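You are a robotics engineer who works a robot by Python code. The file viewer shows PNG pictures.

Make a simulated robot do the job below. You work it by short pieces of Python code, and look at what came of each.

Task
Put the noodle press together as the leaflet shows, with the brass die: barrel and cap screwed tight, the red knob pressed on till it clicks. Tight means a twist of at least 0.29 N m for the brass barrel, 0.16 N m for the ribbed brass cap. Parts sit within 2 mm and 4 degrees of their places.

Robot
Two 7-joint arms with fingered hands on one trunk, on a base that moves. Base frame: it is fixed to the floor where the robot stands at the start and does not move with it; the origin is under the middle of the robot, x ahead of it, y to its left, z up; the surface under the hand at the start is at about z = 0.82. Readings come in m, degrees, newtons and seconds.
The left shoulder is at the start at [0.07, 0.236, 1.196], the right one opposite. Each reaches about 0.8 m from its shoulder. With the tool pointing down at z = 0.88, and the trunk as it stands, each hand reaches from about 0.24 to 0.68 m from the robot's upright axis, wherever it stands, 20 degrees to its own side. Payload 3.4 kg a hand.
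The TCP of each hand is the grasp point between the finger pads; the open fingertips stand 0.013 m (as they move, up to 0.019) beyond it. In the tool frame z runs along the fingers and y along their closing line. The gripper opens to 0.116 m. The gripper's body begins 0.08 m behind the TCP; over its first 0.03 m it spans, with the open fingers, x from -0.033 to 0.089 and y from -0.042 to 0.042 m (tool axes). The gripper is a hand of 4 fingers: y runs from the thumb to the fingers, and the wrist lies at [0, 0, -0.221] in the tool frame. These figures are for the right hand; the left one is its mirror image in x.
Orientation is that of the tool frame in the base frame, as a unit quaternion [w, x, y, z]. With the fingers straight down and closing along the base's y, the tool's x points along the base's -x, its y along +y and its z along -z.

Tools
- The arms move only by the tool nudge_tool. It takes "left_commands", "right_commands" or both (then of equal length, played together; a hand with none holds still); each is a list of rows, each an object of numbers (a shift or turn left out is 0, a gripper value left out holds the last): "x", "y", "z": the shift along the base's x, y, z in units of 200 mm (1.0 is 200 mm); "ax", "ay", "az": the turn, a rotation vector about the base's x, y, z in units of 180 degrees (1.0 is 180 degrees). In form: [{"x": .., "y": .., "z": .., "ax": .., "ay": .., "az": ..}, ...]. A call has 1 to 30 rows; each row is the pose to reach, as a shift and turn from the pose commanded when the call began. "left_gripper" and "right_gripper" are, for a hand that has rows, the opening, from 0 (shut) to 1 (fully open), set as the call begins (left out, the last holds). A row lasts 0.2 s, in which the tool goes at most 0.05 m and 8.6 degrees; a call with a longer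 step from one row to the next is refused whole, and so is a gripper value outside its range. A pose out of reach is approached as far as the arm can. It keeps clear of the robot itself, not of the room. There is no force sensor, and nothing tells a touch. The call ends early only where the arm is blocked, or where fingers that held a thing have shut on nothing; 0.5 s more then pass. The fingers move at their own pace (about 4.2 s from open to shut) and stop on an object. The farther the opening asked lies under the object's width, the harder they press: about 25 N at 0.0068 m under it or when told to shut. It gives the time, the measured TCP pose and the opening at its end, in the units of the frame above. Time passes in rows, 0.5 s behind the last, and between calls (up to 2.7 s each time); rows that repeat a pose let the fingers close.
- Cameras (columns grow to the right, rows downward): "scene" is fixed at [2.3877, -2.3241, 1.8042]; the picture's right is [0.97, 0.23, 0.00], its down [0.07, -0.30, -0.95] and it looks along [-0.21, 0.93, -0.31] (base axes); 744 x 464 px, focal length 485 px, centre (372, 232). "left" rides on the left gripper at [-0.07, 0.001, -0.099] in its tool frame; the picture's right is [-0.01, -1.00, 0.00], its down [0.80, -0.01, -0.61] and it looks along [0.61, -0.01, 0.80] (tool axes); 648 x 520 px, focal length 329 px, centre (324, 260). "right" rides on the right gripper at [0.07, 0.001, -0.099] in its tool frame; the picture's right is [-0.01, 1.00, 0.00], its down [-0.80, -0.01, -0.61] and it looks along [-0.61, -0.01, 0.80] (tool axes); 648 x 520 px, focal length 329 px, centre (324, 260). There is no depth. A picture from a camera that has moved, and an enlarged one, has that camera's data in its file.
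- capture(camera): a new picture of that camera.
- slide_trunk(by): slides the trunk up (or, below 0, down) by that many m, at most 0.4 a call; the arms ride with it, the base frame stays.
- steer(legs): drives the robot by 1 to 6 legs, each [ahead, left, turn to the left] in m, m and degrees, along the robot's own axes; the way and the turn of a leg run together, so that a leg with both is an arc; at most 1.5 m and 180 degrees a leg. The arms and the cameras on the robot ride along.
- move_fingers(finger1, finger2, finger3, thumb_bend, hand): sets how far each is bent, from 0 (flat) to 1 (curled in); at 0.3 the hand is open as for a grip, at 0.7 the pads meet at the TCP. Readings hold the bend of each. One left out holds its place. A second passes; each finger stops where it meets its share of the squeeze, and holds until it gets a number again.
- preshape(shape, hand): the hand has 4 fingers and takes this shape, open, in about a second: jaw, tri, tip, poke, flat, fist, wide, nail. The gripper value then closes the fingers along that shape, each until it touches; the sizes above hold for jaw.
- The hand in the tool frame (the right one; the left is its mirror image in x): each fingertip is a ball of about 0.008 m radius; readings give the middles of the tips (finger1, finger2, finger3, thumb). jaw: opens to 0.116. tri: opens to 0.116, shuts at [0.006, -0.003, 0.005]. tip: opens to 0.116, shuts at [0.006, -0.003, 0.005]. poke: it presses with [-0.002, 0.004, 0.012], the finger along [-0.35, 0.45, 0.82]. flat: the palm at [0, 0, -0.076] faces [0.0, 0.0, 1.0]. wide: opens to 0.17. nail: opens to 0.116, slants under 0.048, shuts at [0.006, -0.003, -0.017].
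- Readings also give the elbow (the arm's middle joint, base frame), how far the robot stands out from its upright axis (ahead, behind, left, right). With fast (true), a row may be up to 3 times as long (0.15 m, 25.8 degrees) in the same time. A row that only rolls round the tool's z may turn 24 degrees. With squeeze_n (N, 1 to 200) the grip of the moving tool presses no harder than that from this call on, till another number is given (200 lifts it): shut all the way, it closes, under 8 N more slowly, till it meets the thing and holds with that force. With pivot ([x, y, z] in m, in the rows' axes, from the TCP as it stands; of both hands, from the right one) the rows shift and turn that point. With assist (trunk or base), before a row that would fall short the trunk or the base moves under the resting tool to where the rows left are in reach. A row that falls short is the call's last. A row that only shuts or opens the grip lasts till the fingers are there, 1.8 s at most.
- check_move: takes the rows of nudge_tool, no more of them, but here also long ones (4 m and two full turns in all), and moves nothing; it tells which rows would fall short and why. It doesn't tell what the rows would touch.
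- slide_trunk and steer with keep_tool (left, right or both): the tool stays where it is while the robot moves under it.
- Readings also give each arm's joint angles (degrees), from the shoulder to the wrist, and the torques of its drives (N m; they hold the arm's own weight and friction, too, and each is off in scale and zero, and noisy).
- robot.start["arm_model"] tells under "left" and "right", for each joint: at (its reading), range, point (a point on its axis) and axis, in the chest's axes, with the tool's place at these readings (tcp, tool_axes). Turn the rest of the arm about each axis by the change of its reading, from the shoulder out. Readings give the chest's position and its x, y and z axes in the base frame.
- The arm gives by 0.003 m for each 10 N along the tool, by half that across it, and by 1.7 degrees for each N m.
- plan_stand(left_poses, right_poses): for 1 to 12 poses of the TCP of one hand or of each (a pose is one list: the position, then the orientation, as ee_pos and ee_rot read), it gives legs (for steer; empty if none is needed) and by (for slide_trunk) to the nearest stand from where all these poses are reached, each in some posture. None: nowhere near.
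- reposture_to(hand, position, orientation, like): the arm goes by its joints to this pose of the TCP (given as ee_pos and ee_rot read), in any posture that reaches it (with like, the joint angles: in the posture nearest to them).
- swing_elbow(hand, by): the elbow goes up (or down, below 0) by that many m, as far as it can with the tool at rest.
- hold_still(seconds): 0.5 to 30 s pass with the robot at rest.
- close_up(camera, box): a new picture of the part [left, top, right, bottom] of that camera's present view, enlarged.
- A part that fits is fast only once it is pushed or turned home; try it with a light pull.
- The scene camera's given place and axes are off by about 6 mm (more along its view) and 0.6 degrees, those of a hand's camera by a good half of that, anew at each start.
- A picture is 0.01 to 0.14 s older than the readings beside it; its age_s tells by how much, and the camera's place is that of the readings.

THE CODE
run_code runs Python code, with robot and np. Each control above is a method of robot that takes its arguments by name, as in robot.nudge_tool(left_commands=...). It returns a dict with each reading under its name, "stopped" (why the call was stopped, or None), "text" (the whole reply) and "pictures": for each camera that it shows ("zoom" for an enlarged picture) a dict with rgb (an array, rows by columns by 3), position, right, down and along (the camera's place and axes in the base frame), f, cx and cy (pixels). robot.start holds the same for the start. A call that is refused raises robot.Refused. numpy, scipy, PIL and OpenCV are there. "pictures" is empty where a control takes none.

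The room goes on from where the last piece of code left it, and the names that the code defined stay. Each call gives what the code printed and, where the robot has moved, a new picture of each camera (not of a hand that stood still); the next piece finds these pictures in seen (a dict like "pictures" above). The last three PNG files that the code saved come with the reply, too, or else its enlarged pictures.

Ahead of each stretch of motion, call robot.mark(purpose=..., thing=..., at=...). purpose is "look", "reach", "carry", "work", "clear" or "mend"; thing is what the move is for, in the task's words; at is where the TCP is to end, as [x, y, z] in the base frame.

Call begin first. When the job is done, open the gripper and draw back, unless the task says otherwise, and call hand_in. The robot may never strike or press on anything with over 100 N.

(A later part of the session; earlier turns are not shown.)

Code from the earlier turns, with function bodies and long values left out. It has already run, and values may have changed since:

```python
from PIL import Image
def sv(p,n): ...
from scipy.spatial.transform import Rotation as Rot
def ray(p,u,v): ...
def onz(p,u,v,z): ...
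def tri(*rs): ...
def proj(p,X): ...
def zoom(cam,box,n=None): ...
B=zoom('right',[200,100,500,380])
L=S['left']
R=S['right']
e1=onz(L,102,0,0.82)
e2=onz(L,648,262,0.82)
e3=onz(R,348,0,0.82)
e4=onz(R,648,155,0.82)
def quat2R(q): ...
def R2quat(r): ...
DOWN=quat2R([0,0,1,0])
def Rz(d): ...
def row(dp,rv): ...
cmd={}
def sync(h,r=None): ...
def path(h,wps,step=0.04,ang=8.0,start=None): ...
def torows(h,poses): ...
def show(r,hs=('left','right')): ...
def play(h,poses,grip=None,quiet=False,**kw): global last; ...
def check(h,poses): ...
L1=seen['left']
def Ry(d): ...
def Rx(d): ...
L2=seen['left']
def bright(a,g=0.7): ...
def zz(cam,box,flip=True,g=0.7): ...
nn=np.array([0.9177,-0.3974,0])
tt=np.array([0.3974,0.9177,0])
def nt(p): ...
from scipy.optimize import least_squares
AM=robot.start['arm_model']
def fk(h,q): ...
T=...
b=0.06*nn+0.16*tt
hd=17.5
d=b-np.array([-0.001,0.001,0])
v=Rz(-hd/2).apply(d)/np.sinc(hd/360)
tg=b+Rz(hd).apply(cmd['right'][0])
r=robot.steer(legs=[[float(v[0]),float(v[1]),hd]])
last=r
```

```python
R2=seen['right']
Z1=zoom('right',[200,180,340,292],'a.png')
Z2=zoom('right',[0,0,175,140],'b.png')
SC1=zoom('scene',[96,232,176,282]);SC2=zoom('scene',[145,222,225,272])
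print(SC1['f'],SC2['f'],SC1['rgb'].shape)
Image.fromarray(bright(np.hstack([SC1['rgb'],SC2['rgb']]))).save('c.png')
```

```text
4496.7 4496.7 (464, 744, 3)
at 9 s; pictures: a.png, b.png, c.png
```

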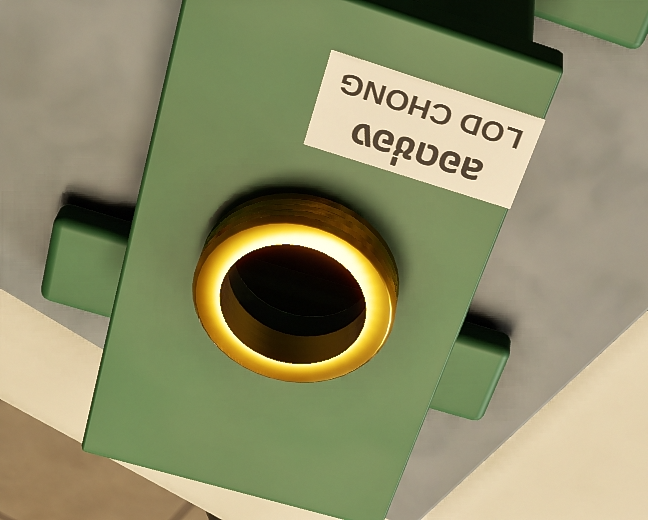

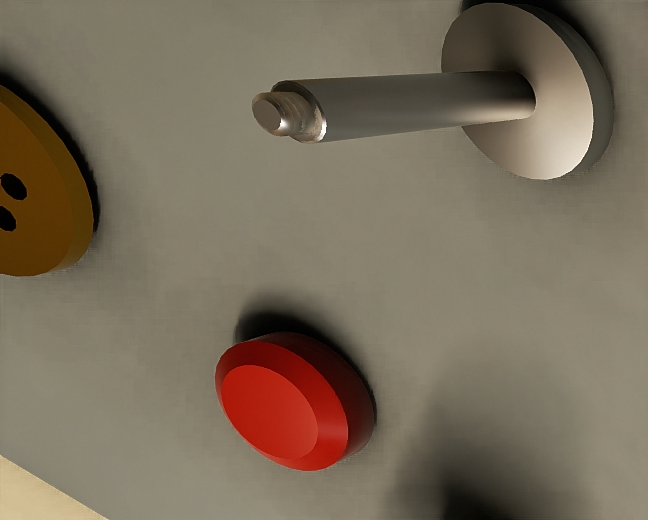

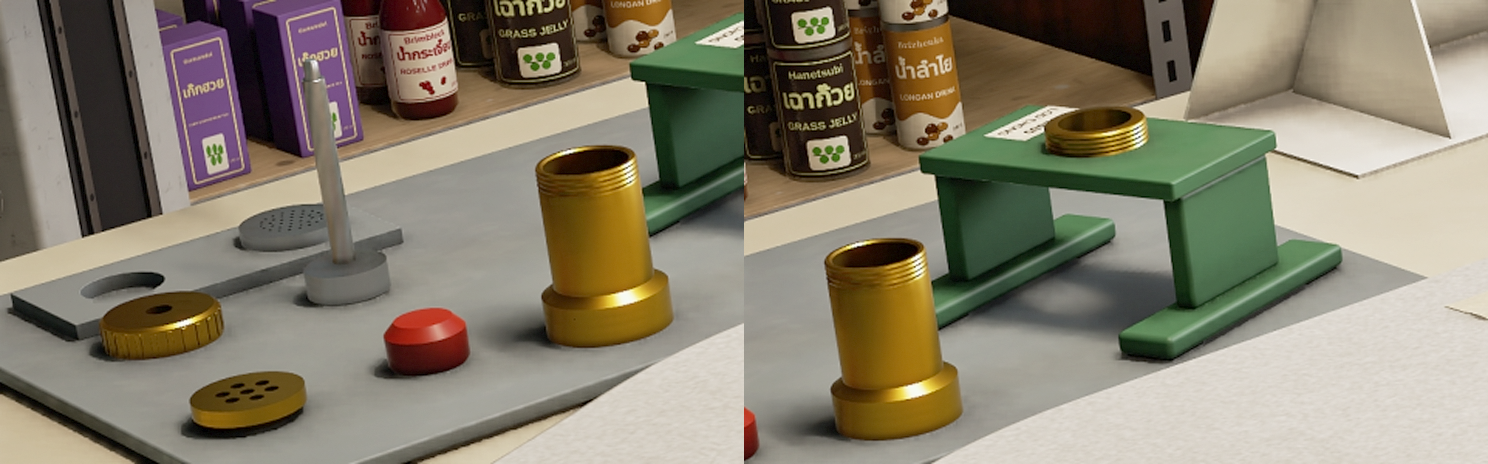

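```python
OBS=[]
def ob(p,cam,shot,name,u,v,s=1.0): OBS.append((dict((k,p[k]) for k in ('position','right','down','along','f','cx','cy')),cam,shot,name,u,v,s))
def corr(p,c):
    M=np.array([p['right'],p['down'],p['along']],float).T
    U,_,Vt=np.linalg.svd(M);M=U@Vt
    M2=M@Rot.from_rotvec(c[3:6]).as_matrix()
    q=dict(p);q.update(position=np.array(p['position'])+M@c[:3],right=M2[:,0],down=M2[:,1],along=M2[:,2]);return q
CAL={k:np.zeros(6) for k in ('right','left','scene')};PT={};SH={}
def BA(verbose=True):
    names=sorted({o[3] for o in OBS});shots=sorted({o[2] for o in OBS if o[1]!='scene'});cams=['right','left','scene']
    x0=[np.zeros(18),np.zeros(6*len(shots))]
    for n in names: x0.append(tri(*[ray(o[0],o[4],o[5]) for o in OBS if o[3]==n])[0])
    x0=np.concatenate(x0);k=18+6*len(shots)
    sg=np.concatenate([[.0025]*3+[.004]*3]*2+[[.005,.005,.012]+[.008]*3]+[[.0005]*3+[.0012]*3]*len(shots))
    def res(x):
        r=[x[:k]/sg]
        for p,c,s,n,u,v,w in OBS:
            cc=x[6*cams.index(c):][:6].copy()
            if c!='scene': cc+=x[18+6*shots.index(s):][:6]
            r.append((proj(corr(p,cc),x[k+3*names.index(n):][:3])-[u,v])/w)
        return np.concatenate(r)
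    o=least_squares(res,x0,x_scale=1e-3);x=o.x
    cov=np.sqrt(np.diag(np.linalg.inv(o.jac.T@o.jac)))
    for i,c in enumerate(cams): CAL[c]=x[6*i:6*i+6]
    for i,s in enumerate(shots): SH[s]=x[18+6*i:24+6*i]
    for i,n in enumerate(names): PT[n]=x[k+3*i:k+3*i+3]
    if verbose:
        print('cost',o.cost)
        for c in cams: print(c,CAL[c][:3]*1000,np.degrees(CAL[c][3:]))
        for s in shots: print(s,SH[s][:3]*1000,np.degrees(SH[s][3:]))
        for i,n in enumerate(names): print(n,PT[n],np.round(cov[k+3*i:k+3*i+3]*1000,1))
        rr=o.fun[k:].reshape(-1,2)
        for ob_,e in zip(OBS,rr):
            if np.abs(e).max()>1.5: print('  res',ob_[1:4],e)
for n,uv in dict(cap=(217,167),die=(138,292),knob=(232.5,335),barrel=(308,438),rodtip=(330,317.5),steel=(389,137),plateFR=(449,497),plateNR=(491,370),piston=(320,224)).items(): ob(B,'right','r0',n,*uv,1.0 if 'plate' not in n else 2)
for n,uv in dict(knob=(269.5,411.5),rodtip=(266,114),piston=(518,92)).items(): ob(Z2,'right','r1',n,*uv,1.5)
for n,uv in dict(neck=(293,304),plateFR=(83,451)).items(): ob(Z1,'right','r1',n,*uv,1.5 if n=='neck' else 4)
ob(R2,'right','r1','plateNR',243,168,1.5)
ob(R2,'right','r1','matNL',457,137.5,.7);ob(R,'right','r0','matNL',599.5,215,.7);ob(L2,'left','l1','matNL',119,158,1.5)
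for n,uv in dict(cap=(160,310),die=(246.5,390),knob=(424,318),barrel=(585,159),rodtip=(310,61),steel=(290,221),piston=(344.5,263)).items(): ob(SC1,'scene','s',n,*uv,1.2)
for n,uv in dict(neck=(1095-744,120),plateFR=(1174-744,183),plateNR=(920-744,154)).items(): ob(SC2,'scene','s',n,*uv,1.2 if n=='neck' else 3)
BA()
sc=corr(SC1,CAL['scene'])
for n,w in dict(die=115,cap=122,knob=85,barrel=99,piston=85).items():
    dd=(PT[n]-sc['position'])@sc['along'];print(n,w*dd/sc['f']/np.sqrt(1+((proj(sc,PT[n])[0]-sc['cx'])/sc['f'])**2), 'px/mm z',proj(sc,PT[n]+[0,0,.001])-proj(sc,PT[n]))
z=corr(Z1,CAL['right']);print('neck',[np.linalg.norm(onz(z,*a,PT['neck'][2])-onz(z,*b,PT['neck'][2])) for a,b in [((220,298),(366,309)),((193,296),(394,311))]])
z=corr(R2,CAL['right']);print([onz(z,*uv,PT['plateFR'][2]) for uv in [(243,168),(322,193),(283,293),(218,277)]],[onz(z,*uv,0.84) for uv in [(231,127),(347,167),(338,190),(226,152)]])
```

```text
cost 7.084424736579426
right [1.1812 0.9453 0.3264] [ 0.0034 -0.0939  0.1962]
left [ 0.5467 -0.2404  0.2647] [0.0107 0.0482 0.0216]
scene [-1.0372  0.082  -3.9928] [-0.1172 -0.4375  0.1313]
l1 [ 0.0219 -0.0096  0.0106] [0.001  0.0043 0.0019]
r0 [-0.1051  0.0956  0.2226] [-0.0355 -0.0479  0.0306]
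r1 [ 0.1524 -0.0578 -0.2095] [ 0.0358  0.0394 -0.0129]
barrel [ 0.749  -0.2745  0.9336] [2.6 2.9 2.7]
cap [ 0.5146 -0.3484  0.8501] [2.6 2.8 2.9]
die [ 0.6405 -0.432   0.8481] [2.8 3.  2.8]
knob [ 0.6858 -0.3449  0.8593] [2.6 2.9 2.8]
matNL [0.5796 0.1554 0.8267] [2.5 2.6 3.5]
neck [ 0.7577 -0.0749  0.9471] [2.5 2.7 2.9]
piston [ 0.5686 -0.2638  0.8508] [2.4 2.7 2.8]
plateFR [ 0.8444 -0.1291  0.9326] [2.9 3.  3.1]
plateNR [ 0.6661 -0.1191  0.9319] [2.7 2.8 3.1]
rodtip [ 0.5691 -0.2646  0.9755] [2.3 2.6 2.6]
steel [ 0.4904 -0.2126  0.8512] [2.4 2.7 3. ]
die 0.055429607607608754 px/mm z [-0.3054 -1.7023]
cap 0.060839500833484536 px/mm z [-0.3035 -1.6421]
knob 0.042759306143410634 px/mm z [-0.2751 -1.6657]
barrel 0.05104120340079664 px/mm z [-0.2522 -1.6671]
piston 0.04422131067313326 px/mm z [-0.2736 -1.6062]
neck [np.float64(0.041598175241969765), np.float64(0.057271139709936636)]
[array([ 0.6658, -0.1183,  0.9326]), array([ 0.6699, -0.0202,  0.9326]), array([ 0.8486, -0.0302,  0.9326]), array([ 0.8445, -0.1297,  0.9326])] [array([ 0.6547, -0.1542,  0.84  ]), array([0.6628, 0.0156, 0.84  ]), array([0.7012, 0.0143, 0.84  ]), array([ 0.6912, -0.1568,  0.84  ])]
at 9 s; pictures: none, as the robot has not moved
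```

```python
import cv2
def tips(h,r=None):
    r=r or last
    return np.array(r[h+'_ee_pos'])+quat2R(r[h+'_ee_rot']).apply(r[h+'_fingertips'])
def circ(c,rad,n=(0,0,1),k=90):
    n=np.array(n,float);n/=np.linalg.norm(n);a=np.cross(n,[0.3,1,0.1]);a/=np.linalg.norm(a);b=np.cross(n,a)
    t=np.linspace(0,2*np.pi,k,endpoint=False);return np.array(c)+rad*(np.outer(np.cos(t),a)+np.outer(np.sin(t),b))
def dots(img,p,X,col=(255,0,255),rad=1):
    for u,v in np.atleast_2d(proj(p,X)):
        if abs(u)<5000 and abs(v)<5000: cv2.circle(img,(int(round((u-.5)*16)),int(round((v-.5)*16))),int(rad*12),col,-1,cv2.LINE_AA,4)
def tipsov(p,cam,h,g=0.55):
    q=corr(p,CAL[cam]);im=np.ascontiguousarray(bright(p['rgb'],g))
    for t in tips(h): dots(im,q,circ(t,0.008,t-q['position'],30))
    return im
Image.fromarray(np.hstack([tipsov(zoom('right',[40,150,240,310]),'right','right'),tipsov(zoom('right',[410,150,610,310]),'right','right')])).save('a.png')
def zat(cam,X,half):
    p=robot.capture(camera=cam)['pictures'][cam];u,v=proj(corr(p,CAL[cam]),X);H,W=p['rgb'].shape[:2]
    hh=half*H/W
    u=np.clip(u,half,W-half);v=np.clip(v,hh,H-hh)
    return zoom(cam,[round(u-half),round(v-hh),round(u+half),round(v+hh)])
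Image.fromarray(np.hstack([tipsov(zat('scene',last['right_ee_pos'],30),'scene','right'),tipsov(zat('scene',last['left_ee_pos'],30),'scene','left')])).save('b.png')
def Y(az): return Rz(az-180)*DOWN   # tool down, tool x at azimuth az
for az in (140,180,230,270,320):
    P=path('right',[((0.62,-0.38,1.05),Y(az)),((0.64,-0.432,0.95),None),((0.64,-0.432,0.845),None),((0.66,-0.38,1.03),None),((0.757,-0.075,1.03),None),((0.757,-0.075,0.955),None),((0.757,-0.075,1.2),None)],step=0.05)
    print(az);check('right',P)
```

```text
140
30 every row is in reach
180
30 every row is in reach
230
30 every row is in reach
270
30 every row is in reach
320
30 every row is in reach
at 9 s; pictures: scene, a.png, b.png
```

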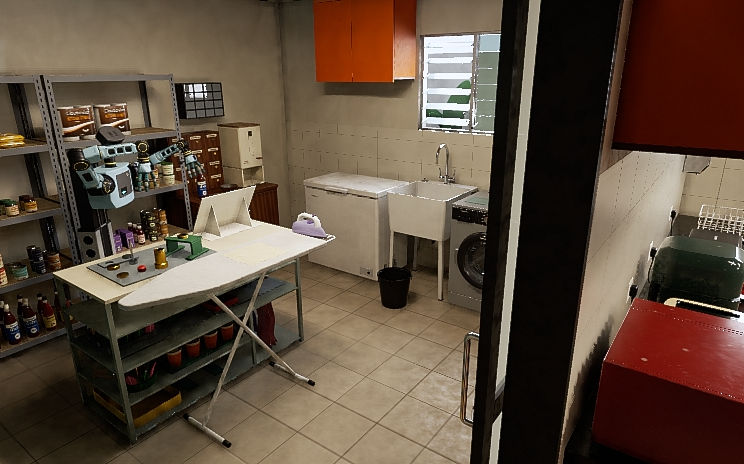

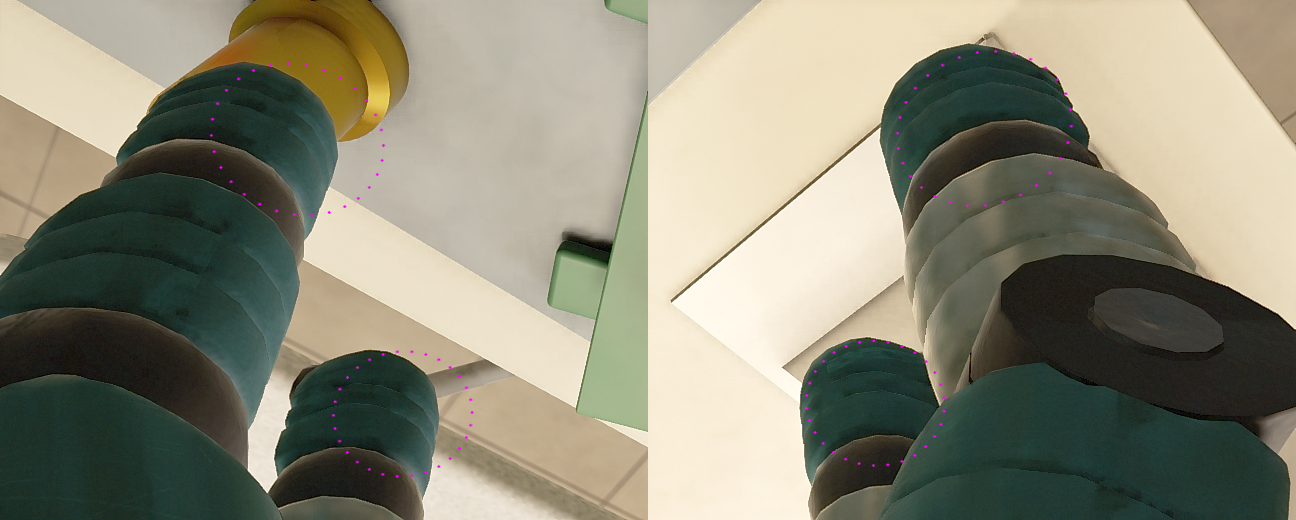

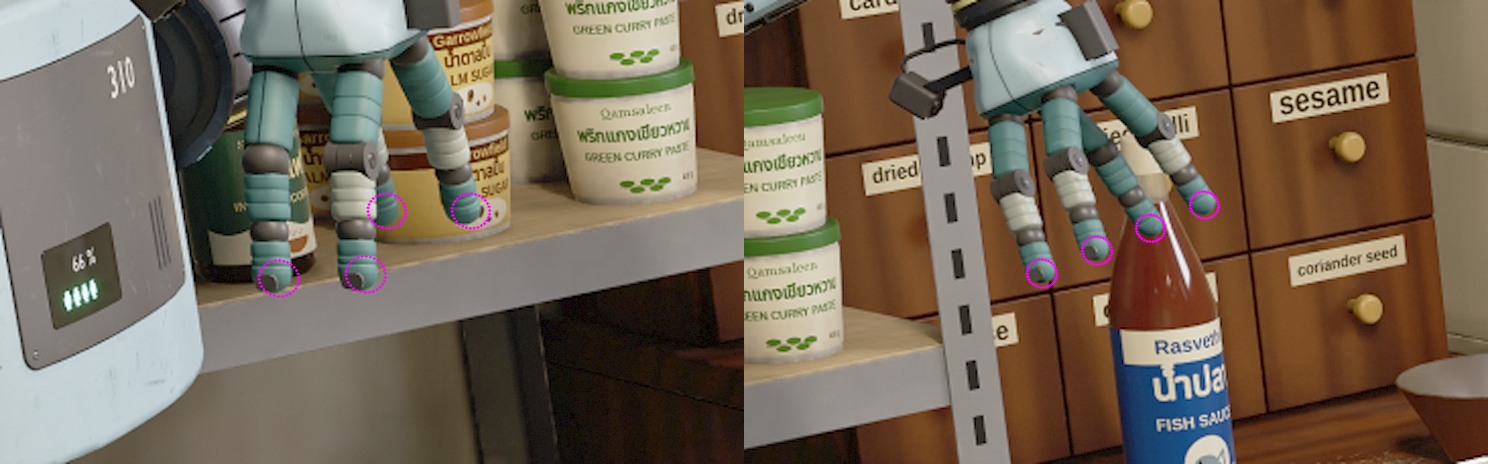

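```python
KNOWN={}
def BA(verbose=True):
    names=sorted({o[3] for o in OBS});shots=sorted({o[2] for o in OBS if o[1]!='scene' and o[2]});cams=['right','left','scene']
    x0=[np.zeros(18),np.zeros(6*len(shots))]
    for n in names: x0.append(KNOWN[n][0] if n in KNOWN else tri(*[ray(o[0],o[4],o[5]) for o in OBS if o[3]==n])[0])
    x0=np.concatenate(x0);k=18+6*len(shots)
    sg=np.concatenate([[.003]*3+[.004]*3]*2+[[.005,.005,.012]+[.008]*3]+[[.0005]*3+[.0012]*3]*len(shots))
    def res(x):
        r=[x[:k]/sg]
        for p,c,s,n,u,v,w in OBS:
            cc=x[6*cams.index(c):][:6].copy()
            if c!='scene' and s: cc+=x[18+6*shots.index(s):][:6]
            r.append((proj(corr(p,cc),x[k+3*names.index(n):][:3])-[u,v])/w)
        for n,(X,s) in KNOWN.items(): r.append((x[k+3*names.index(n):][:3]-X)/s)
        return np.concatenate(r)
    o=least_squares(res,x0,x_scale=1e-3);x=o.x
    cov=np.sqrt(np.diag(np.linalg.inv(o.jac.T@o.jac)))
    for i,c in enumerate(cams): CAL[c]=x[6*i:6*i+6]
    for i,s in enumerate(shots): SH[s]=x[18+6*i:24+6*i]
    for i,n in enumerate(names): PT[n]=x[k+3*i:k+3*i+3]
    if verbose:
        print('cost',o.cost)
        for c in cams: print(c,CAL[c][:3]*1000,np.degrees(CAL[c][3:]))
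        for s in shots: print(s,np.round(SH[s][:3]*1000,2),np.round(np.degrees(SH[s][3:]),2))
        for i,n in enumerate(names):
            if n not in KNOWN: print(n,PT[n],np.round(cov[k+3*i:k+3*i+3]*1000,1))
        rr=o.fun[k:k+2*len(OBS)].reshape(-1,2)
        for ob_,e in zip(OBS,rr):
            if np.abs(e).max()>1.5: print('  res',ob_[1:4],e)
tp=tips('right');q=corr(R2,CAL['right'])
for n,X,sh in [('kN',(tp[0]+tp[3])/2,(-9.6,-1.2)),('kF',(tp[1]+tp[2])/2,(-6.6,-0.6))]:
    KNOWN[n]=(X,0.001);ob(R2,'right','',n,*(proj(q,X)+sh),1)
for h,sh in (('right',(-4,-1)),('left',(0,0))):
    p=zat('scene',last[h+'_ee_pos'],30);X=tips(h).mean(0);KNOWN['kS'+h]=(X,0.001);ob(p,'scene','s','kS'+h,*(proj(corr(p,CAL['scene']),X)+sh),1.5)
BA()
def resample(h,poses,n):
    al=[cmd[h]]+poses;out=[]
    for s in np.linspace(0,len(poses),n+1)[1:]:
        i=min(int(s),len(poses)-1);f=s-i;a,b=al[i],al[i+1]
        out.append((a[0]+(b[0]-a[0])*f,Rot.from_rotvec((b[1]*a[1].inv()).as_rotvec()*f)*a[1]))
    return out
def play2(PL,PR,lg=None,rg=None,dry=False,**kw):
    global last
    n=max(len(PL),len(PR));PL=resample('left',PL,n);PR=resample('right',PR,n)
    a=dict(left_commands=torows('left',PL),right_commands=torows('right',PR))
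    r=robot.check_move(**a);print(r['text'].split('\n')[0])
    if dry or 'every row' not in r['text']: return r
    if lg is not None:a['left_gripper']=lg
    if rg is not None:a['right_gripper']=rg
    r=robot.nudge_tool(**a,**kw);last=r
    if r['stopped']: print('STOPPED',r['text']);sync('left');sync('right');return r
    cmd['left']=PL[-1];cmd['right']=PR[-1];show(r);return r
def LQ(az,el): return Rz(az)*Ry(-(90+el))*Rz(180)*DOWN
N=PT['neck'].copy();ud=Rz(-30).apply([1,0,0])
LH=np.r_[(N-0.145*ud)[:2],1.0]
PL=path('left',[((0.47,0.33,1.08),LQ(-12,-45)),(LH,LQ(-30,-20))],step=0.042)
hov=np.r_[PT['die'][:2],0.925]
PR=path('right',[((0.625,-0.35,1.09),Y(222)),(hov+[0,0.015,0.08],Y(230)),(hov,Y(230))])
robot.mark(purpose='reach',thing='brass die',at=hov.tolist())
r=play2(PL,PR,rg=0.6)
print(last['right_fingertips'],last['chest position'])
```

```text
cost 7.851667575883388
right [3.8578 1.1812 1.3585] [ 0.0342 -0.0554  0.1533]
left [ 1.1423 -0.5883  0.5251] [0.0199 0.0688 0.0338]
scene [-0.4846 -0.147   3.1293] [-0.0952 -0.4744  0.0926]
l1 [ 0.03 -0.02  0.01] [0.   0.01 0.  ]
r0 [-0.11  0.04  0.2 ] [-0.03 -0.05  0.03]
r1 [ 0.11 -0.04 -0.16] [ 0.03  0.04 -0.02]
barrel [ 0.7488 -0.2714  0.9331] [1.7 1.7 1.3]
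cap [ 0.5149 -0.3454  0.8498] [1.8 1.6 1.8]
die [ 0.6406 -0.4288  0.8478] [2.1 1.9 1.7]
knob [ 0.6857 -0.3417  0.859 ] [1.8 1.8 1.5]
matNL [0.579  0.1574 0.8271] [2.  2.1 3.1]
neck [ 0.7573 -0.072   0.9468] [1.4 1.4 1.2]
piston [ 0.5686 -0.2609  0.8504] [1.6 1.5 1.5]
plateFR [ 0.8439 -0.126   0.9322] [2.  1.9 1.8]
plateNR [ 0.6659 -0.1162  0.9315] [1.8 1.7 1.8]
rodtip [ 0.5692 -0.2617  0.975 ] [1.4 1.3 1.4]
steel [ 0.4905 -0.2098  0.8509] [1.6 1.6 1.7]
left hand would fall short: row 7, 8, 9, 10, 11, 12, 13, 14, 15, 16, 17, 18, 19 (row 7: joint 4 at its end (1 is at the shoulder); short by 0.03 m and 2.0 degrees; another posture of the arm reaches the last pose; with assist the robot looks for a place from which the rows are in reach)
[[0.0187, 0.0659, 0.005], [-0.0196, 0.0652, 0.0056], [-0.0188, -0.0657, 0.0049], [0.0189, -0.0657, 0.006]] [0.1223, 0.1233, 1.1946]
at 9 s; pictures: scene, 051_zoom.png, 053_zoom.png
```

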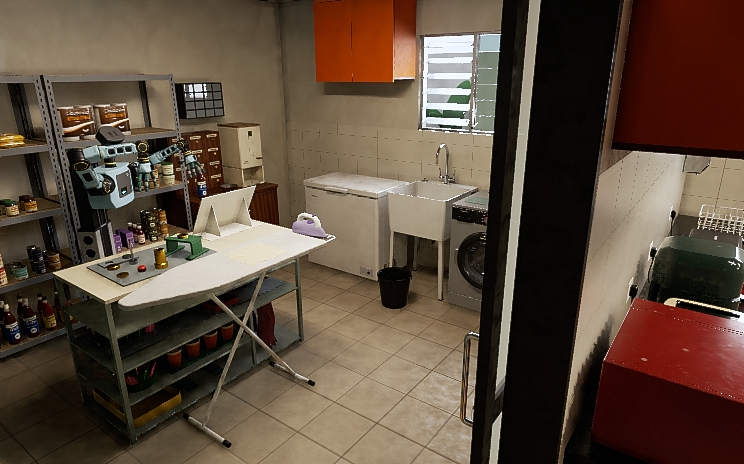

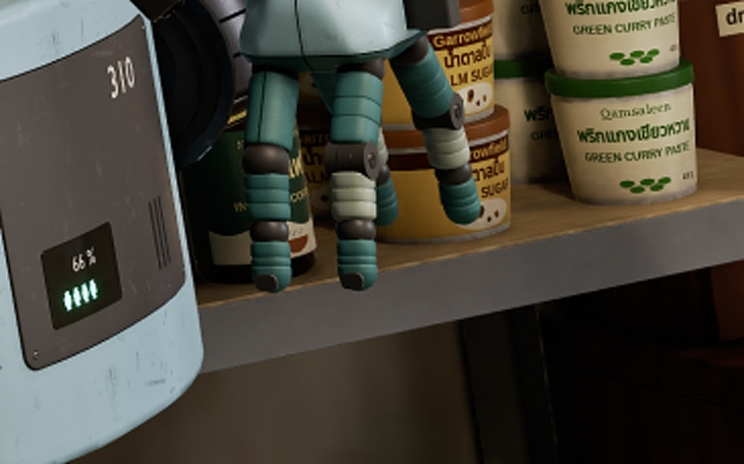

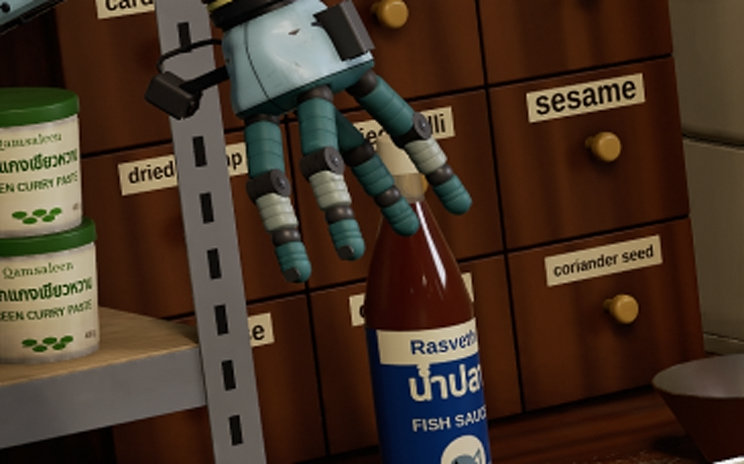

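```python
PL=path('left',[((0.48,0.30,1.09),LQ(-15,-68)),((0.55,0.13,1.04),LQ(-25,-50)),(LH,LQ(-30,-20))],step=0.042,ang=7)
robot.mark(purpose='reach',thing='brass die',at=hov.tolist())
r=play2(PL,PR,rg=0.6)
print(last['right_fingertips'],last['chest position'])
```

```text
left hand would fall short: row 21 (row 21: joint 5, 7 at its end (1 is at the shoulder); short by 0.027 m and 6.0 degrees; another posture of the arm reaches the last pose; with assist the robot looks for a place from which the rows are in reach)
[[0.0187, 0.0659, 0.005], [-0.0196, 0.0652, 0.0056], [-0.0188, -0.0657, 0.0049], [0.0189, -0.0657, 0.006]] [0.1223, 0.1233, 1.1946]
at 9 s; pictures: scene
```

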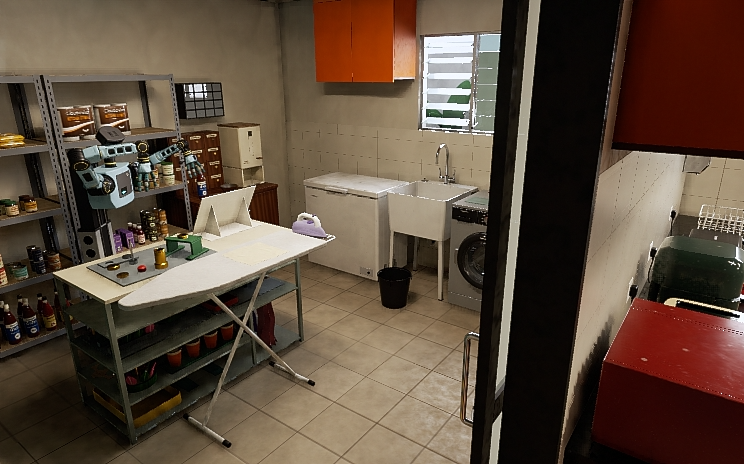

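```python
for az,el in [(-35,-25),(-40,-22),(-40,-26),(-45,-22),(-45,-26),(-40,-30)]:
    ud=Rz(az).apply([1,0,0]);LH=np.r_[(N-0.145*Rz(-33).apply([1,0,0]))[:2],0.995]
    PL=path('left',[((0.48,0.30,1.09),LQ(-18,-68)),((0.55,0.13,1.04),LQ(-32,-50)),(LH,LQ(az,el)),((0.69,-0.045,0.98),None),((0.69,-0.045,0.96),None)],step=0.042,ang=7)
    print(az,el);check('left',PL)
```

```text
-35 -25
23 every row is in reach
-40 -22
24 left hand would fall short: row 21, 22 (row 21: joint 5 at its end (1 is at the shoulder); short by 0.007 m and 1.0 degrees; another posture of the arm reaches the last pose; with assist the robot looks for a place from which the rows are in reach)
-40 -26
23 every row is in reach
-45 -22
24 every row is in reach
-45 -26
23 every row is in reach
-40 -30
23 every row is in reach
at 9 s; pictures: scene
```

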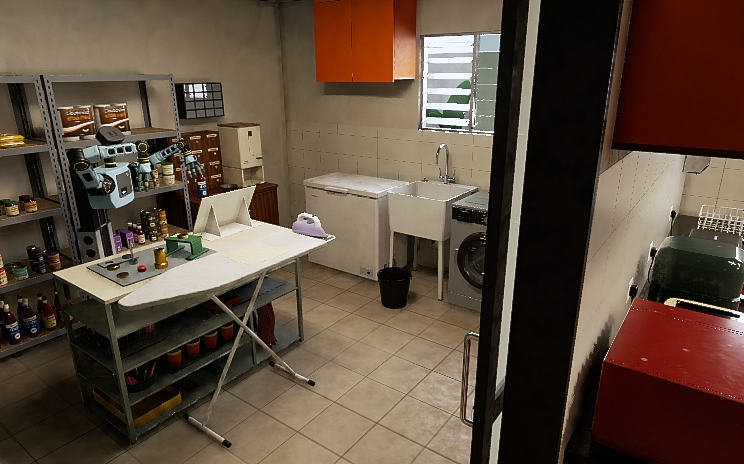

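```python
LH=np.r_[(N-0.145*Rz(-36).apply([1,0,0]))[:2],0.99]
PL=path('left',[((0.47,0.30,1.09),LQ(-18,-68)),((0.54,0.13,1.04),LQ(-32,-50)),(LH,LQ(-40,-26))],step=0.042,ang=7)
robot.mark(purpose='reach',thing='brass die',at=hov.tolist())
r=play2(PL,PR,rg=0.6)
print(last['right_fingertips'],last['chest position'],last['right_elbow'],last['left_elbow'])
```

```text
every row is in reach
t 14.7 stopped None
left pos [0.6409, 0.0132, 0.991] err mm [ 0.9 -0.1  1. ] rot err [ 0.11  0.17 -0.26] xaz -40.2 w 0.116
   q [72.3, 1.0, -92.5, 91.3, -158.2, 39.9, 149.0] tau [11.75, -1.27, 7.02, 1.82, -0.65, -0.42, 0.09] bend [0.3, 0.3, 0.3, 0.3]
right pos [0.6414, -0.4307, 0.9252] err mm [ 0.8 -1.9  0.2] rot err [ 0.   0.  -0.1] xaz -130.1 w 0.0695
   q [22.9, 97.0, -41.8, 65.6, -76.2, 75.8, 27.7] tau [3.66, 12.04, 5.24, -1.11, -0.19, 0.01, -0.06] bend [0.46, 0.46, 0.46, 0.46]
[[0.019, 0.0431, 0.0053], [-0.0184, 0.0426, 0.0058], [-0.0197, -0.0427, 0.0049], [0.0189, -0.0438, 0.0051]] [0.1251, 0.1212, 1.1957] [0.3543, -0.3357, 1.2188] [0.3731, 0.4239, 1.1119]
at 15 s; pictures: scene, right, left
```

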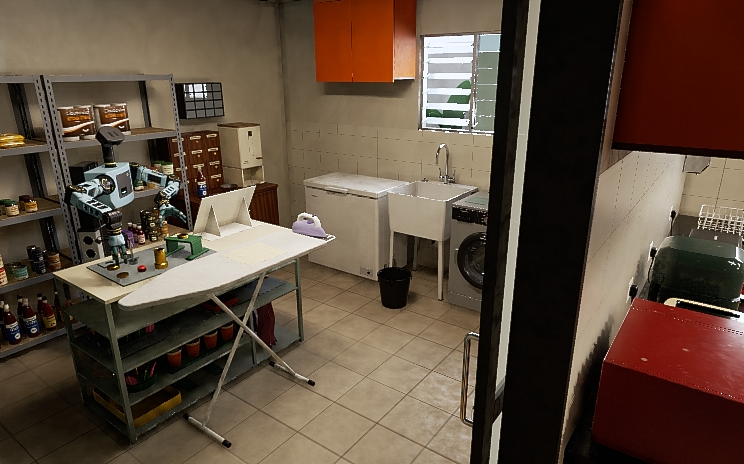

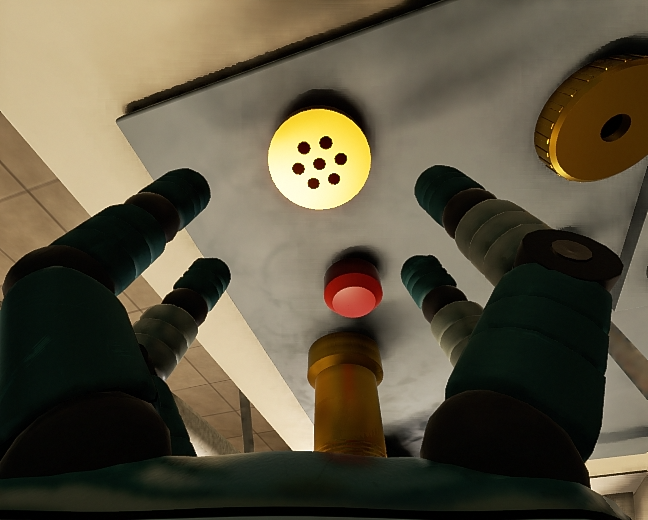

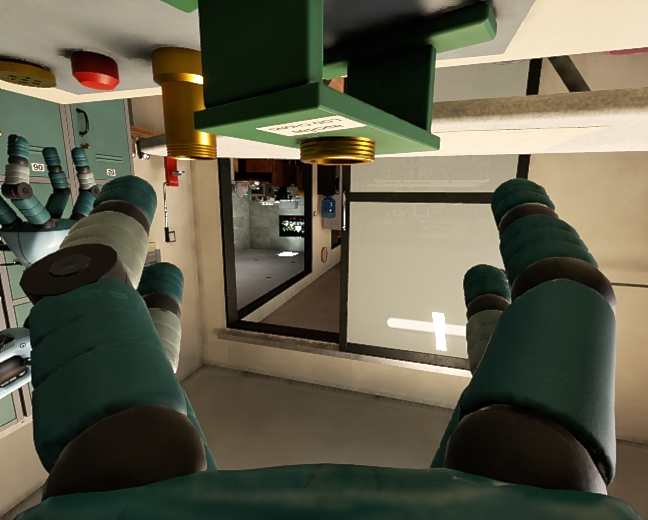

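```python
R3=seen['right'];L3=seen['left']
Z3=zoom('right',[245,100,395,220]);Z4=zoom('right',[290,245,415,345]);Z5=zoom('right',[523,70,648,170])
Image.fromarray(bright(np.hstack([Z3['rgb'],Z4['rgb'],Z5['rgb']]),1)).save('a.png')
Z6=zoom('left',[284,100,392,187]);Z7=zoom('left',[0,20,225,200])
Image.fromarray(bright(np.hstack([Z6['rgb'],Z7['rgb']]))).save('b.png')
Image.fromarray(tipsov(zat('scene',np.array(last['right_ee_pos'])-[0,0,0.03],30),'scene','right')).save('c.png')
def blobs(p,thr=70,amin=30,ch=0):
    m=(p['rgb'][:,:,ch]<thr).astype(np.uint8);n,l,st,c=cv2.connectedComponentsWithStats(m)
    return [(np.round(c[i]+.5,1),st[i,4]) for i in range(1,n) if st[i,4]>amin]
print(blobs(Z3,150))
```

```text
[(array([358.8, 242.6]), np.int32(166262)), (array([349.5, 185.7]), np.int32(2724)), (array([255., 208.]), np.int32(2645)), (array([414.1, 255.8]), np.int32(2489)), (array([321.8, 276.9]), np.int32(2416)), (array([231.2, 297.4]), np.int32(2351)), (array([384.9, 341.7]), np.int32(2213)), (array([296.3, 361.2]), np.int32(2156)), (array([  7.5, 391.8]), np.int32(183)), (array([ 75.3, 435.6]), np.int32(79)), (array([ 72.4, 494.6]), np.int32(42))]
at 15 s; pictures: a.png, b.png, c.png
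```

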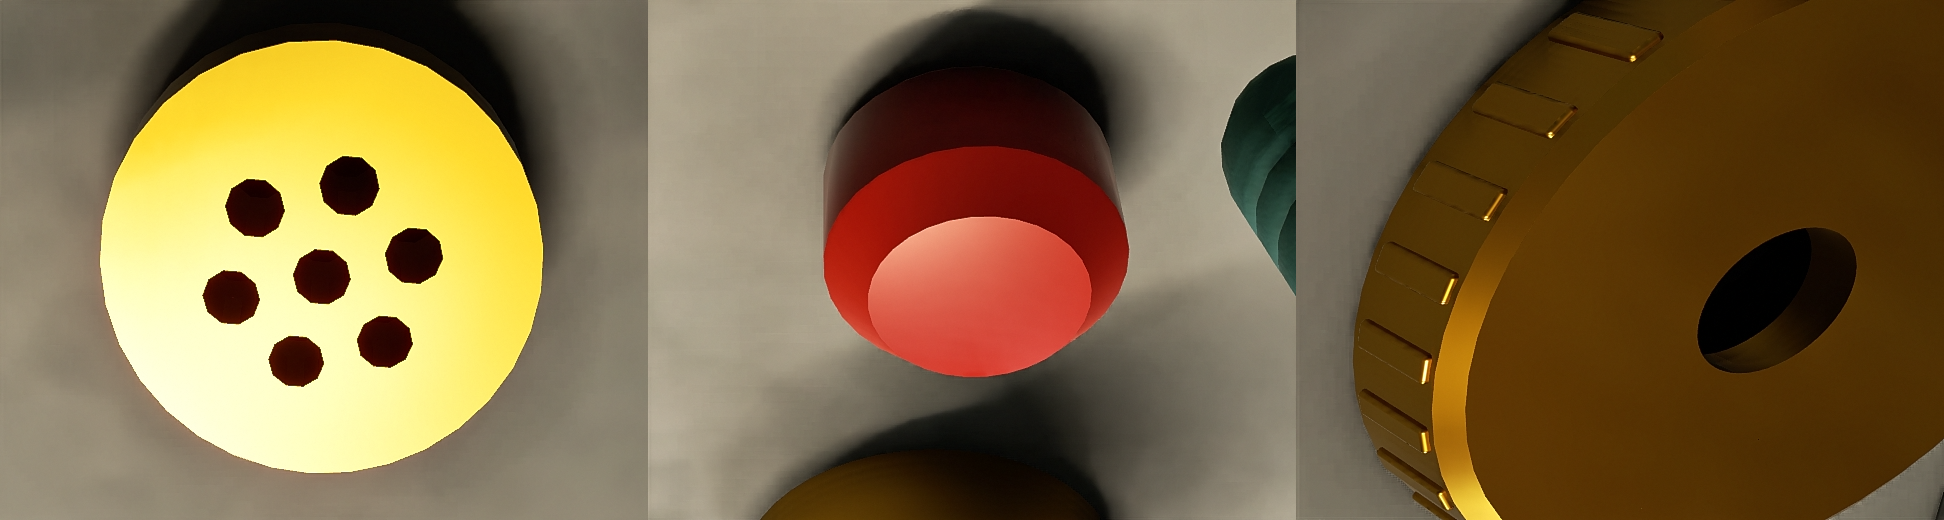

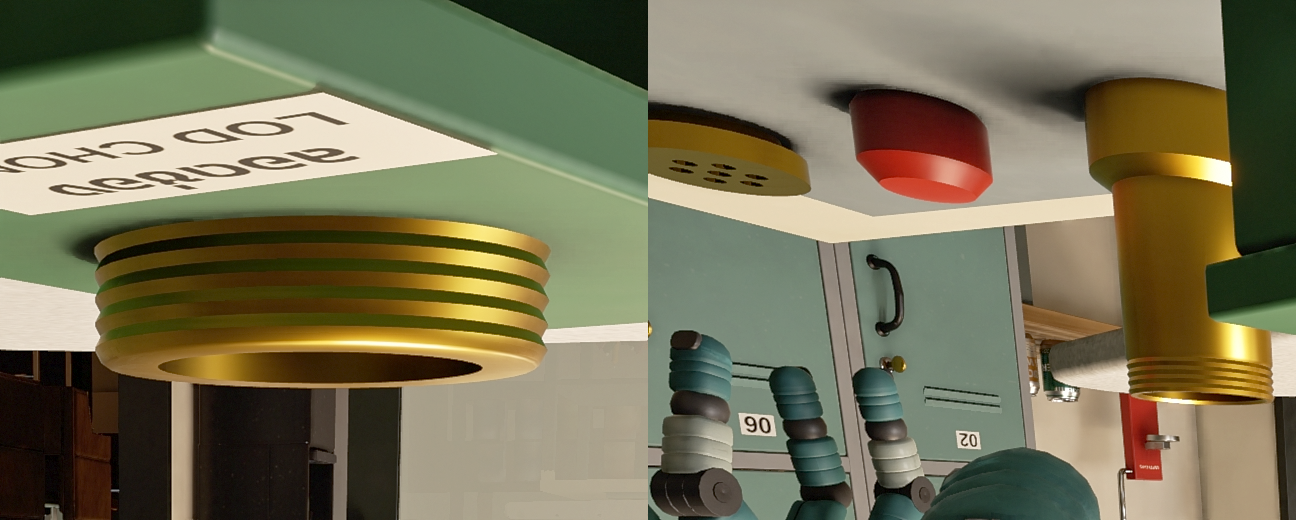

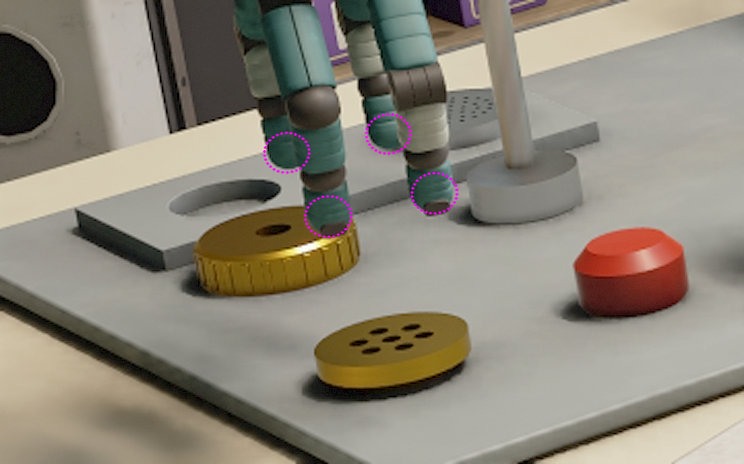

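```python
ob(Z3,'right','r2','die',321.8,277,1.5);ob(Z4,'right','r2','knob',979.5-648,300,1.5);ob(Z5,'right','r2','cap',1777-1296-1,302,2)
ob(Z6,'left','l2','neck',320.5,369,2);ob(Z7,'left','l2','die',720-648,173.5,1);ob(Z7,'left','l2','knob',929.5-648,190.5,1)
ob(Z6,'left','l2','lab1',324,93,2);ob(Z6,'left','l2','lab2',497,154,2);ob(Z6,'left','l2','lab3',30,215,2)
ob(Z1,'right','r1','lab1',545,119,1.5);ob(Z1,'right','r1','lab2',509,209,1.5);ob(Z1,'right','r1','lab3',304,143,1.5)
p=zat('scene',np.array(last['right_ee_pos'])-[0,0,0.03],30);X=tips('right').mean(0);KNOWN['kS2']=(X,0.001);ob(p,'scene','s','kS2',*(proj(corr(p,CAL['scene']),X)+[-2,-2]),1.5)
BA()
def cam(p,c,s=None): return corr(p,CAL[c]+(SH[s] if s else 0))
z=cam(Z3,'right','r2');print('die dia',np.linalg.norm(onz(z,100,262,PT['die'][2])-onz(z,543,255,PT['die'][2])))
z=cam(Z5,'right','r2');print('cap hole',np.linalg.norm(onz(z,1698-1296,335,PT['cap'][2])-onz(z,1857-1296,266,PT['cap'][2])))
z=cam(p,'scene');print(proj(z,PT['die']),proj(z,PT['die']-[0,0,.01]))
```

```text
cost 11.74204908144641
right [3.8269 1.2776 2.783 ] [ 0.0426 -0.1947  0.1688]
left [-0.1641  0.092   0.6031] [ 0.0014  0.0188 -0.0322]
scene [0.6583 1.8291 3.0103] [-0.0876 -0.4963  0.1484]
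l1 [ 0.06 -0.02  0.03] [0.   0.01 0.  ]
l2 [-0.06  0.02 -0.01] [-0.   -0.01 -0.01]
r0 [0.04 0.07 0.08] [-0.04 -0.02  0.04]
r1 [-0.01 -0.13 -0.3 ] [ 0.05  0.01 -0.03]
r2 [-0.16  0.15  0.31] [-0.01 -0.02  0.01]
barrel [ 0.7492 -0.2723  0.9328] [1.1 1.2 1. ]
cap [ 0.5146 -0.346   0.8499] [1. 1. 1.]
die [ 0.6414 -0.4298  0.8474] [0.8 0.8 1. ]
knob [ 0.6859 -0.3427  0.8591] [0.7 0.8 0.9]
lab1 [ 0.6873 -0.0185  0.9328] [0.9 0.9 1. ]
lab2 [ 0.7174 -0.0207  0.9327] [1.  0.9 1. ]
lab3 [ 0.7133 -0.0802  0.9328] [0.9 0.9 1. ]
matNL [0.5798 0.1552 0.8272] [1.4 1.5 2.1]
neck [ 0.7578 -0.073   0.9464] [0.9 0.9 0.9]
piston [ 0.5691 -0.2617  0.8504] [0.9 0.9 1. ]
plateFR [ 0.8444 -0.1273  0.9317] [1.6 1.4 1.6]
plateNR [ 0.6664 -0.1173  0.9312] [1.4 1.3 1.6]
rodtip [ 0.5696 -0.2623  0.9747] [0.8 0.8 0.9]
steel [ 0.491  -0.2108  0.851 ] [1.  1.  1.1]
die dia 0.05607459220128164
cap hole 0.013736258822877911
[391.3842 338.3349] [395.4725 361.0875]
at 15 s; pictures: 076_zoom.png
```

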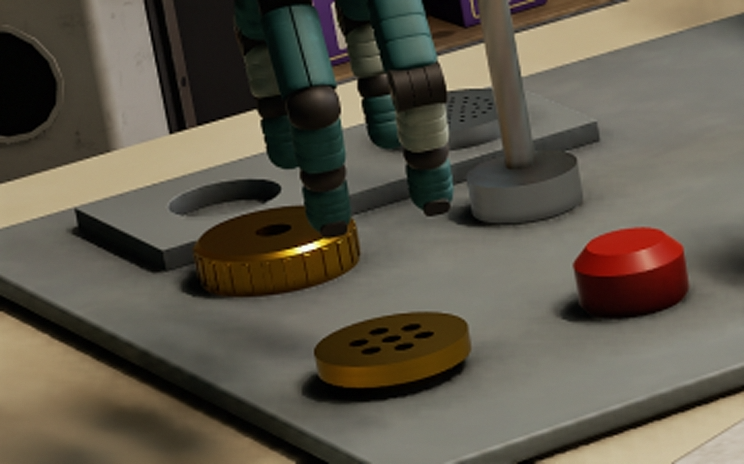

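```python
g=np.array([0.6407,-0.4283,0.8472])
robot.mark(purpose='reach',thing='brass die',at=g.tolist())
r=play('right',path('right',[(g+[0,0,0.018],None,0.03),(g,None,0.01)]))
r=play('right',[cmd['right']],grip=0,squeeze_n=15)
print(r['right_fingertips'])
Z8=zoom('right',[200,130,440,322])
Image.fromarray(Z8['rgb']).save('a.png');print(blobs(Z8,60))
Image.fromarray(tipsov(zat('scene',np.array(last['right_ee_pos']),25),'scene','right')).save('c.png')
```

```text
t 16.1 stopped None
right pos [0.6399, -0.4289, 0.8462] err mm [-0.8 -0.6 -1. ] rot err [ 0.1   0.05 -0.1 ] xaz -130.1 w 0.0695
   q [19.7, 88.8, -44.4, 60.2, -78.3, 68.1, 26.2] tau [5.0, 12.35, 4.92, -1.23, -0.17, 0.08, -0.07] bend [0.46, 0.46, 0.46, 0.46]
t 18.1 stopped None
right pos [0.6413, -0.4298, 0.8471] err mm [ 0.6 -1.5 -0.1] rot err [ 0.1   0.05 -0.1 ] xaz -130.1 w 0.039
   q [19.8, 88.7, -44.3, 60.2, -78.4, 68.2, 26.3] tau [4.7, 13.27, 4.78, -1.35, -0.16, 0.06, -0.08] bend [0.57, 0.57, 0.57, 0.57]
[[0.0196, 0.027, 0.0049], [-0.0188, 0.027, 0.0037], [-0.0192, -0.0274, 0.0048], [0.0194, -0.0261, 0.0036]]
[(array([368.4, 164.1]), np.int32(168561)), (array([337.6, 238.8]), np.int32(2183)), (array([244.7, 256.4]), np.int32(2062)), (array([398.7, 298.1]), np.int32(1867)), (array([309.4, 314.1]), np.int32(1776)), (array([222.3, 329.7]), np.int32(1691)), (array([ 78.5, 444.2]), np.int32(18377)), (array([368.3, 366.5]), np.int32(1554)), (array([284.3, 380.8]), np.int32(1490))]
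at 18 s; pictures: scene, right, a.png, c.png
```

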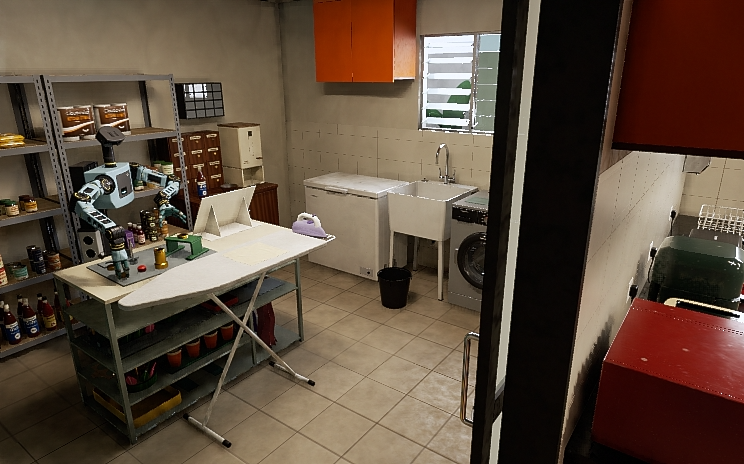

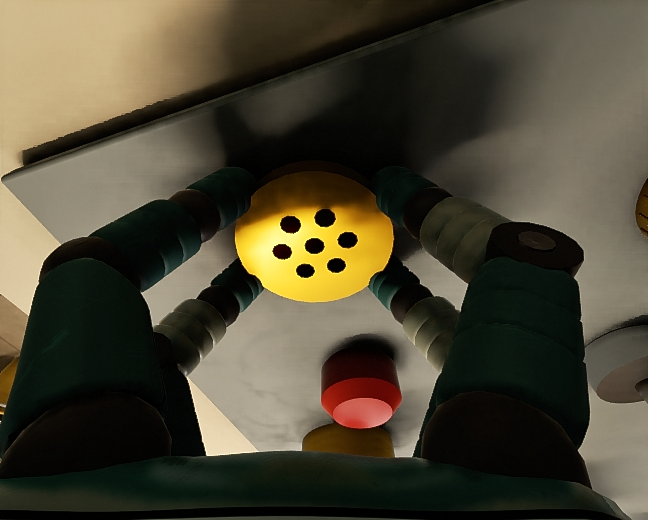

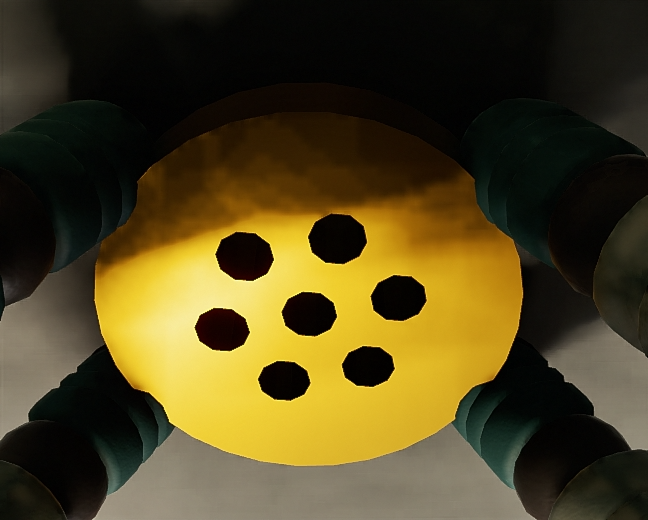

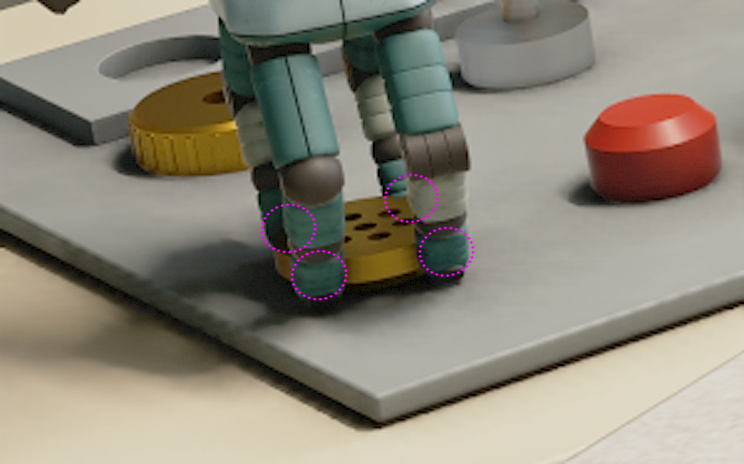

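```python
def totool(h,X,r=None):
    r=r or last
    return quat2R(r[h+'_ee_rot']).inv().apply(np.array(X)-r[h+'_ee_pos'])
X=onz(cam(Z8,'right'),309.4,314.5,PT['die'][2]);print(X,totool('right',X))
N=PT['neck'].copy();h1=np.r_[N[:2],0.972]
robot.mark(purpose='carry',thing='brass die',at=[N[0],N[1],0.956])
P=path('right',[(g+[0,0,0.015],None,0.015),(g+[0,0.005,0.08],Y(236),0.035),((0.66,-0.37,0.995),Y(250)),((0.74,-0.12,1.005),Y(294)),(h1+[0,0,0.015],Y(300),0.028),(h1,None,0.015)])
if check('right',P): r=play('right',P)
Z9=zoom('right',[200,130,440,322]);print(blobs(Z9,60))
Z10=zoom('left',[270,115,405,223])
Image.fromarray(bright(np.hstack([Z9['rgb'],Z10['rgb']]))).save('a.png')
S3=zat('scene',N,20);Image.fromarray(bright(S3['rgb'])).save('c.png')
```

```text
[ 0.641  -0.4295  0.8474] [-0.0001  0.0004 -0.0003]
16 every row is in reach
t 21.9 stopped None
right pos [0.7571, -0.0739, 0.972] err mm [-0.7 -0.9  0. ] rot err [0.06 0.1  0.25] xaz -59.7 w 0.0393
   q [63.8, 49.9, -48.0, 74.9, -112.3, 105.1, 3.1] tau [12.13, 3.93, 5.71, 2.45, -0.12, -0.07, -0.08] bend [0.57, 0.57, 0.57, 0.57]
[(array([368.6, 262.6]), np.int32(187917)), (array([224. ,  25.6]), np.int32(38)), (array([598.1, 335.9]), np.int32(274)), (array([606.7, 330.7]), np.int32(33)), (array([579.2, 355.5]), np.int32(355)), (array([457. , 478.5]), np.int32(101)), (array([537.9, 510.7]), np.int32(261))]
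at 22 s; pictures: scene, right, a.png, c.png
```

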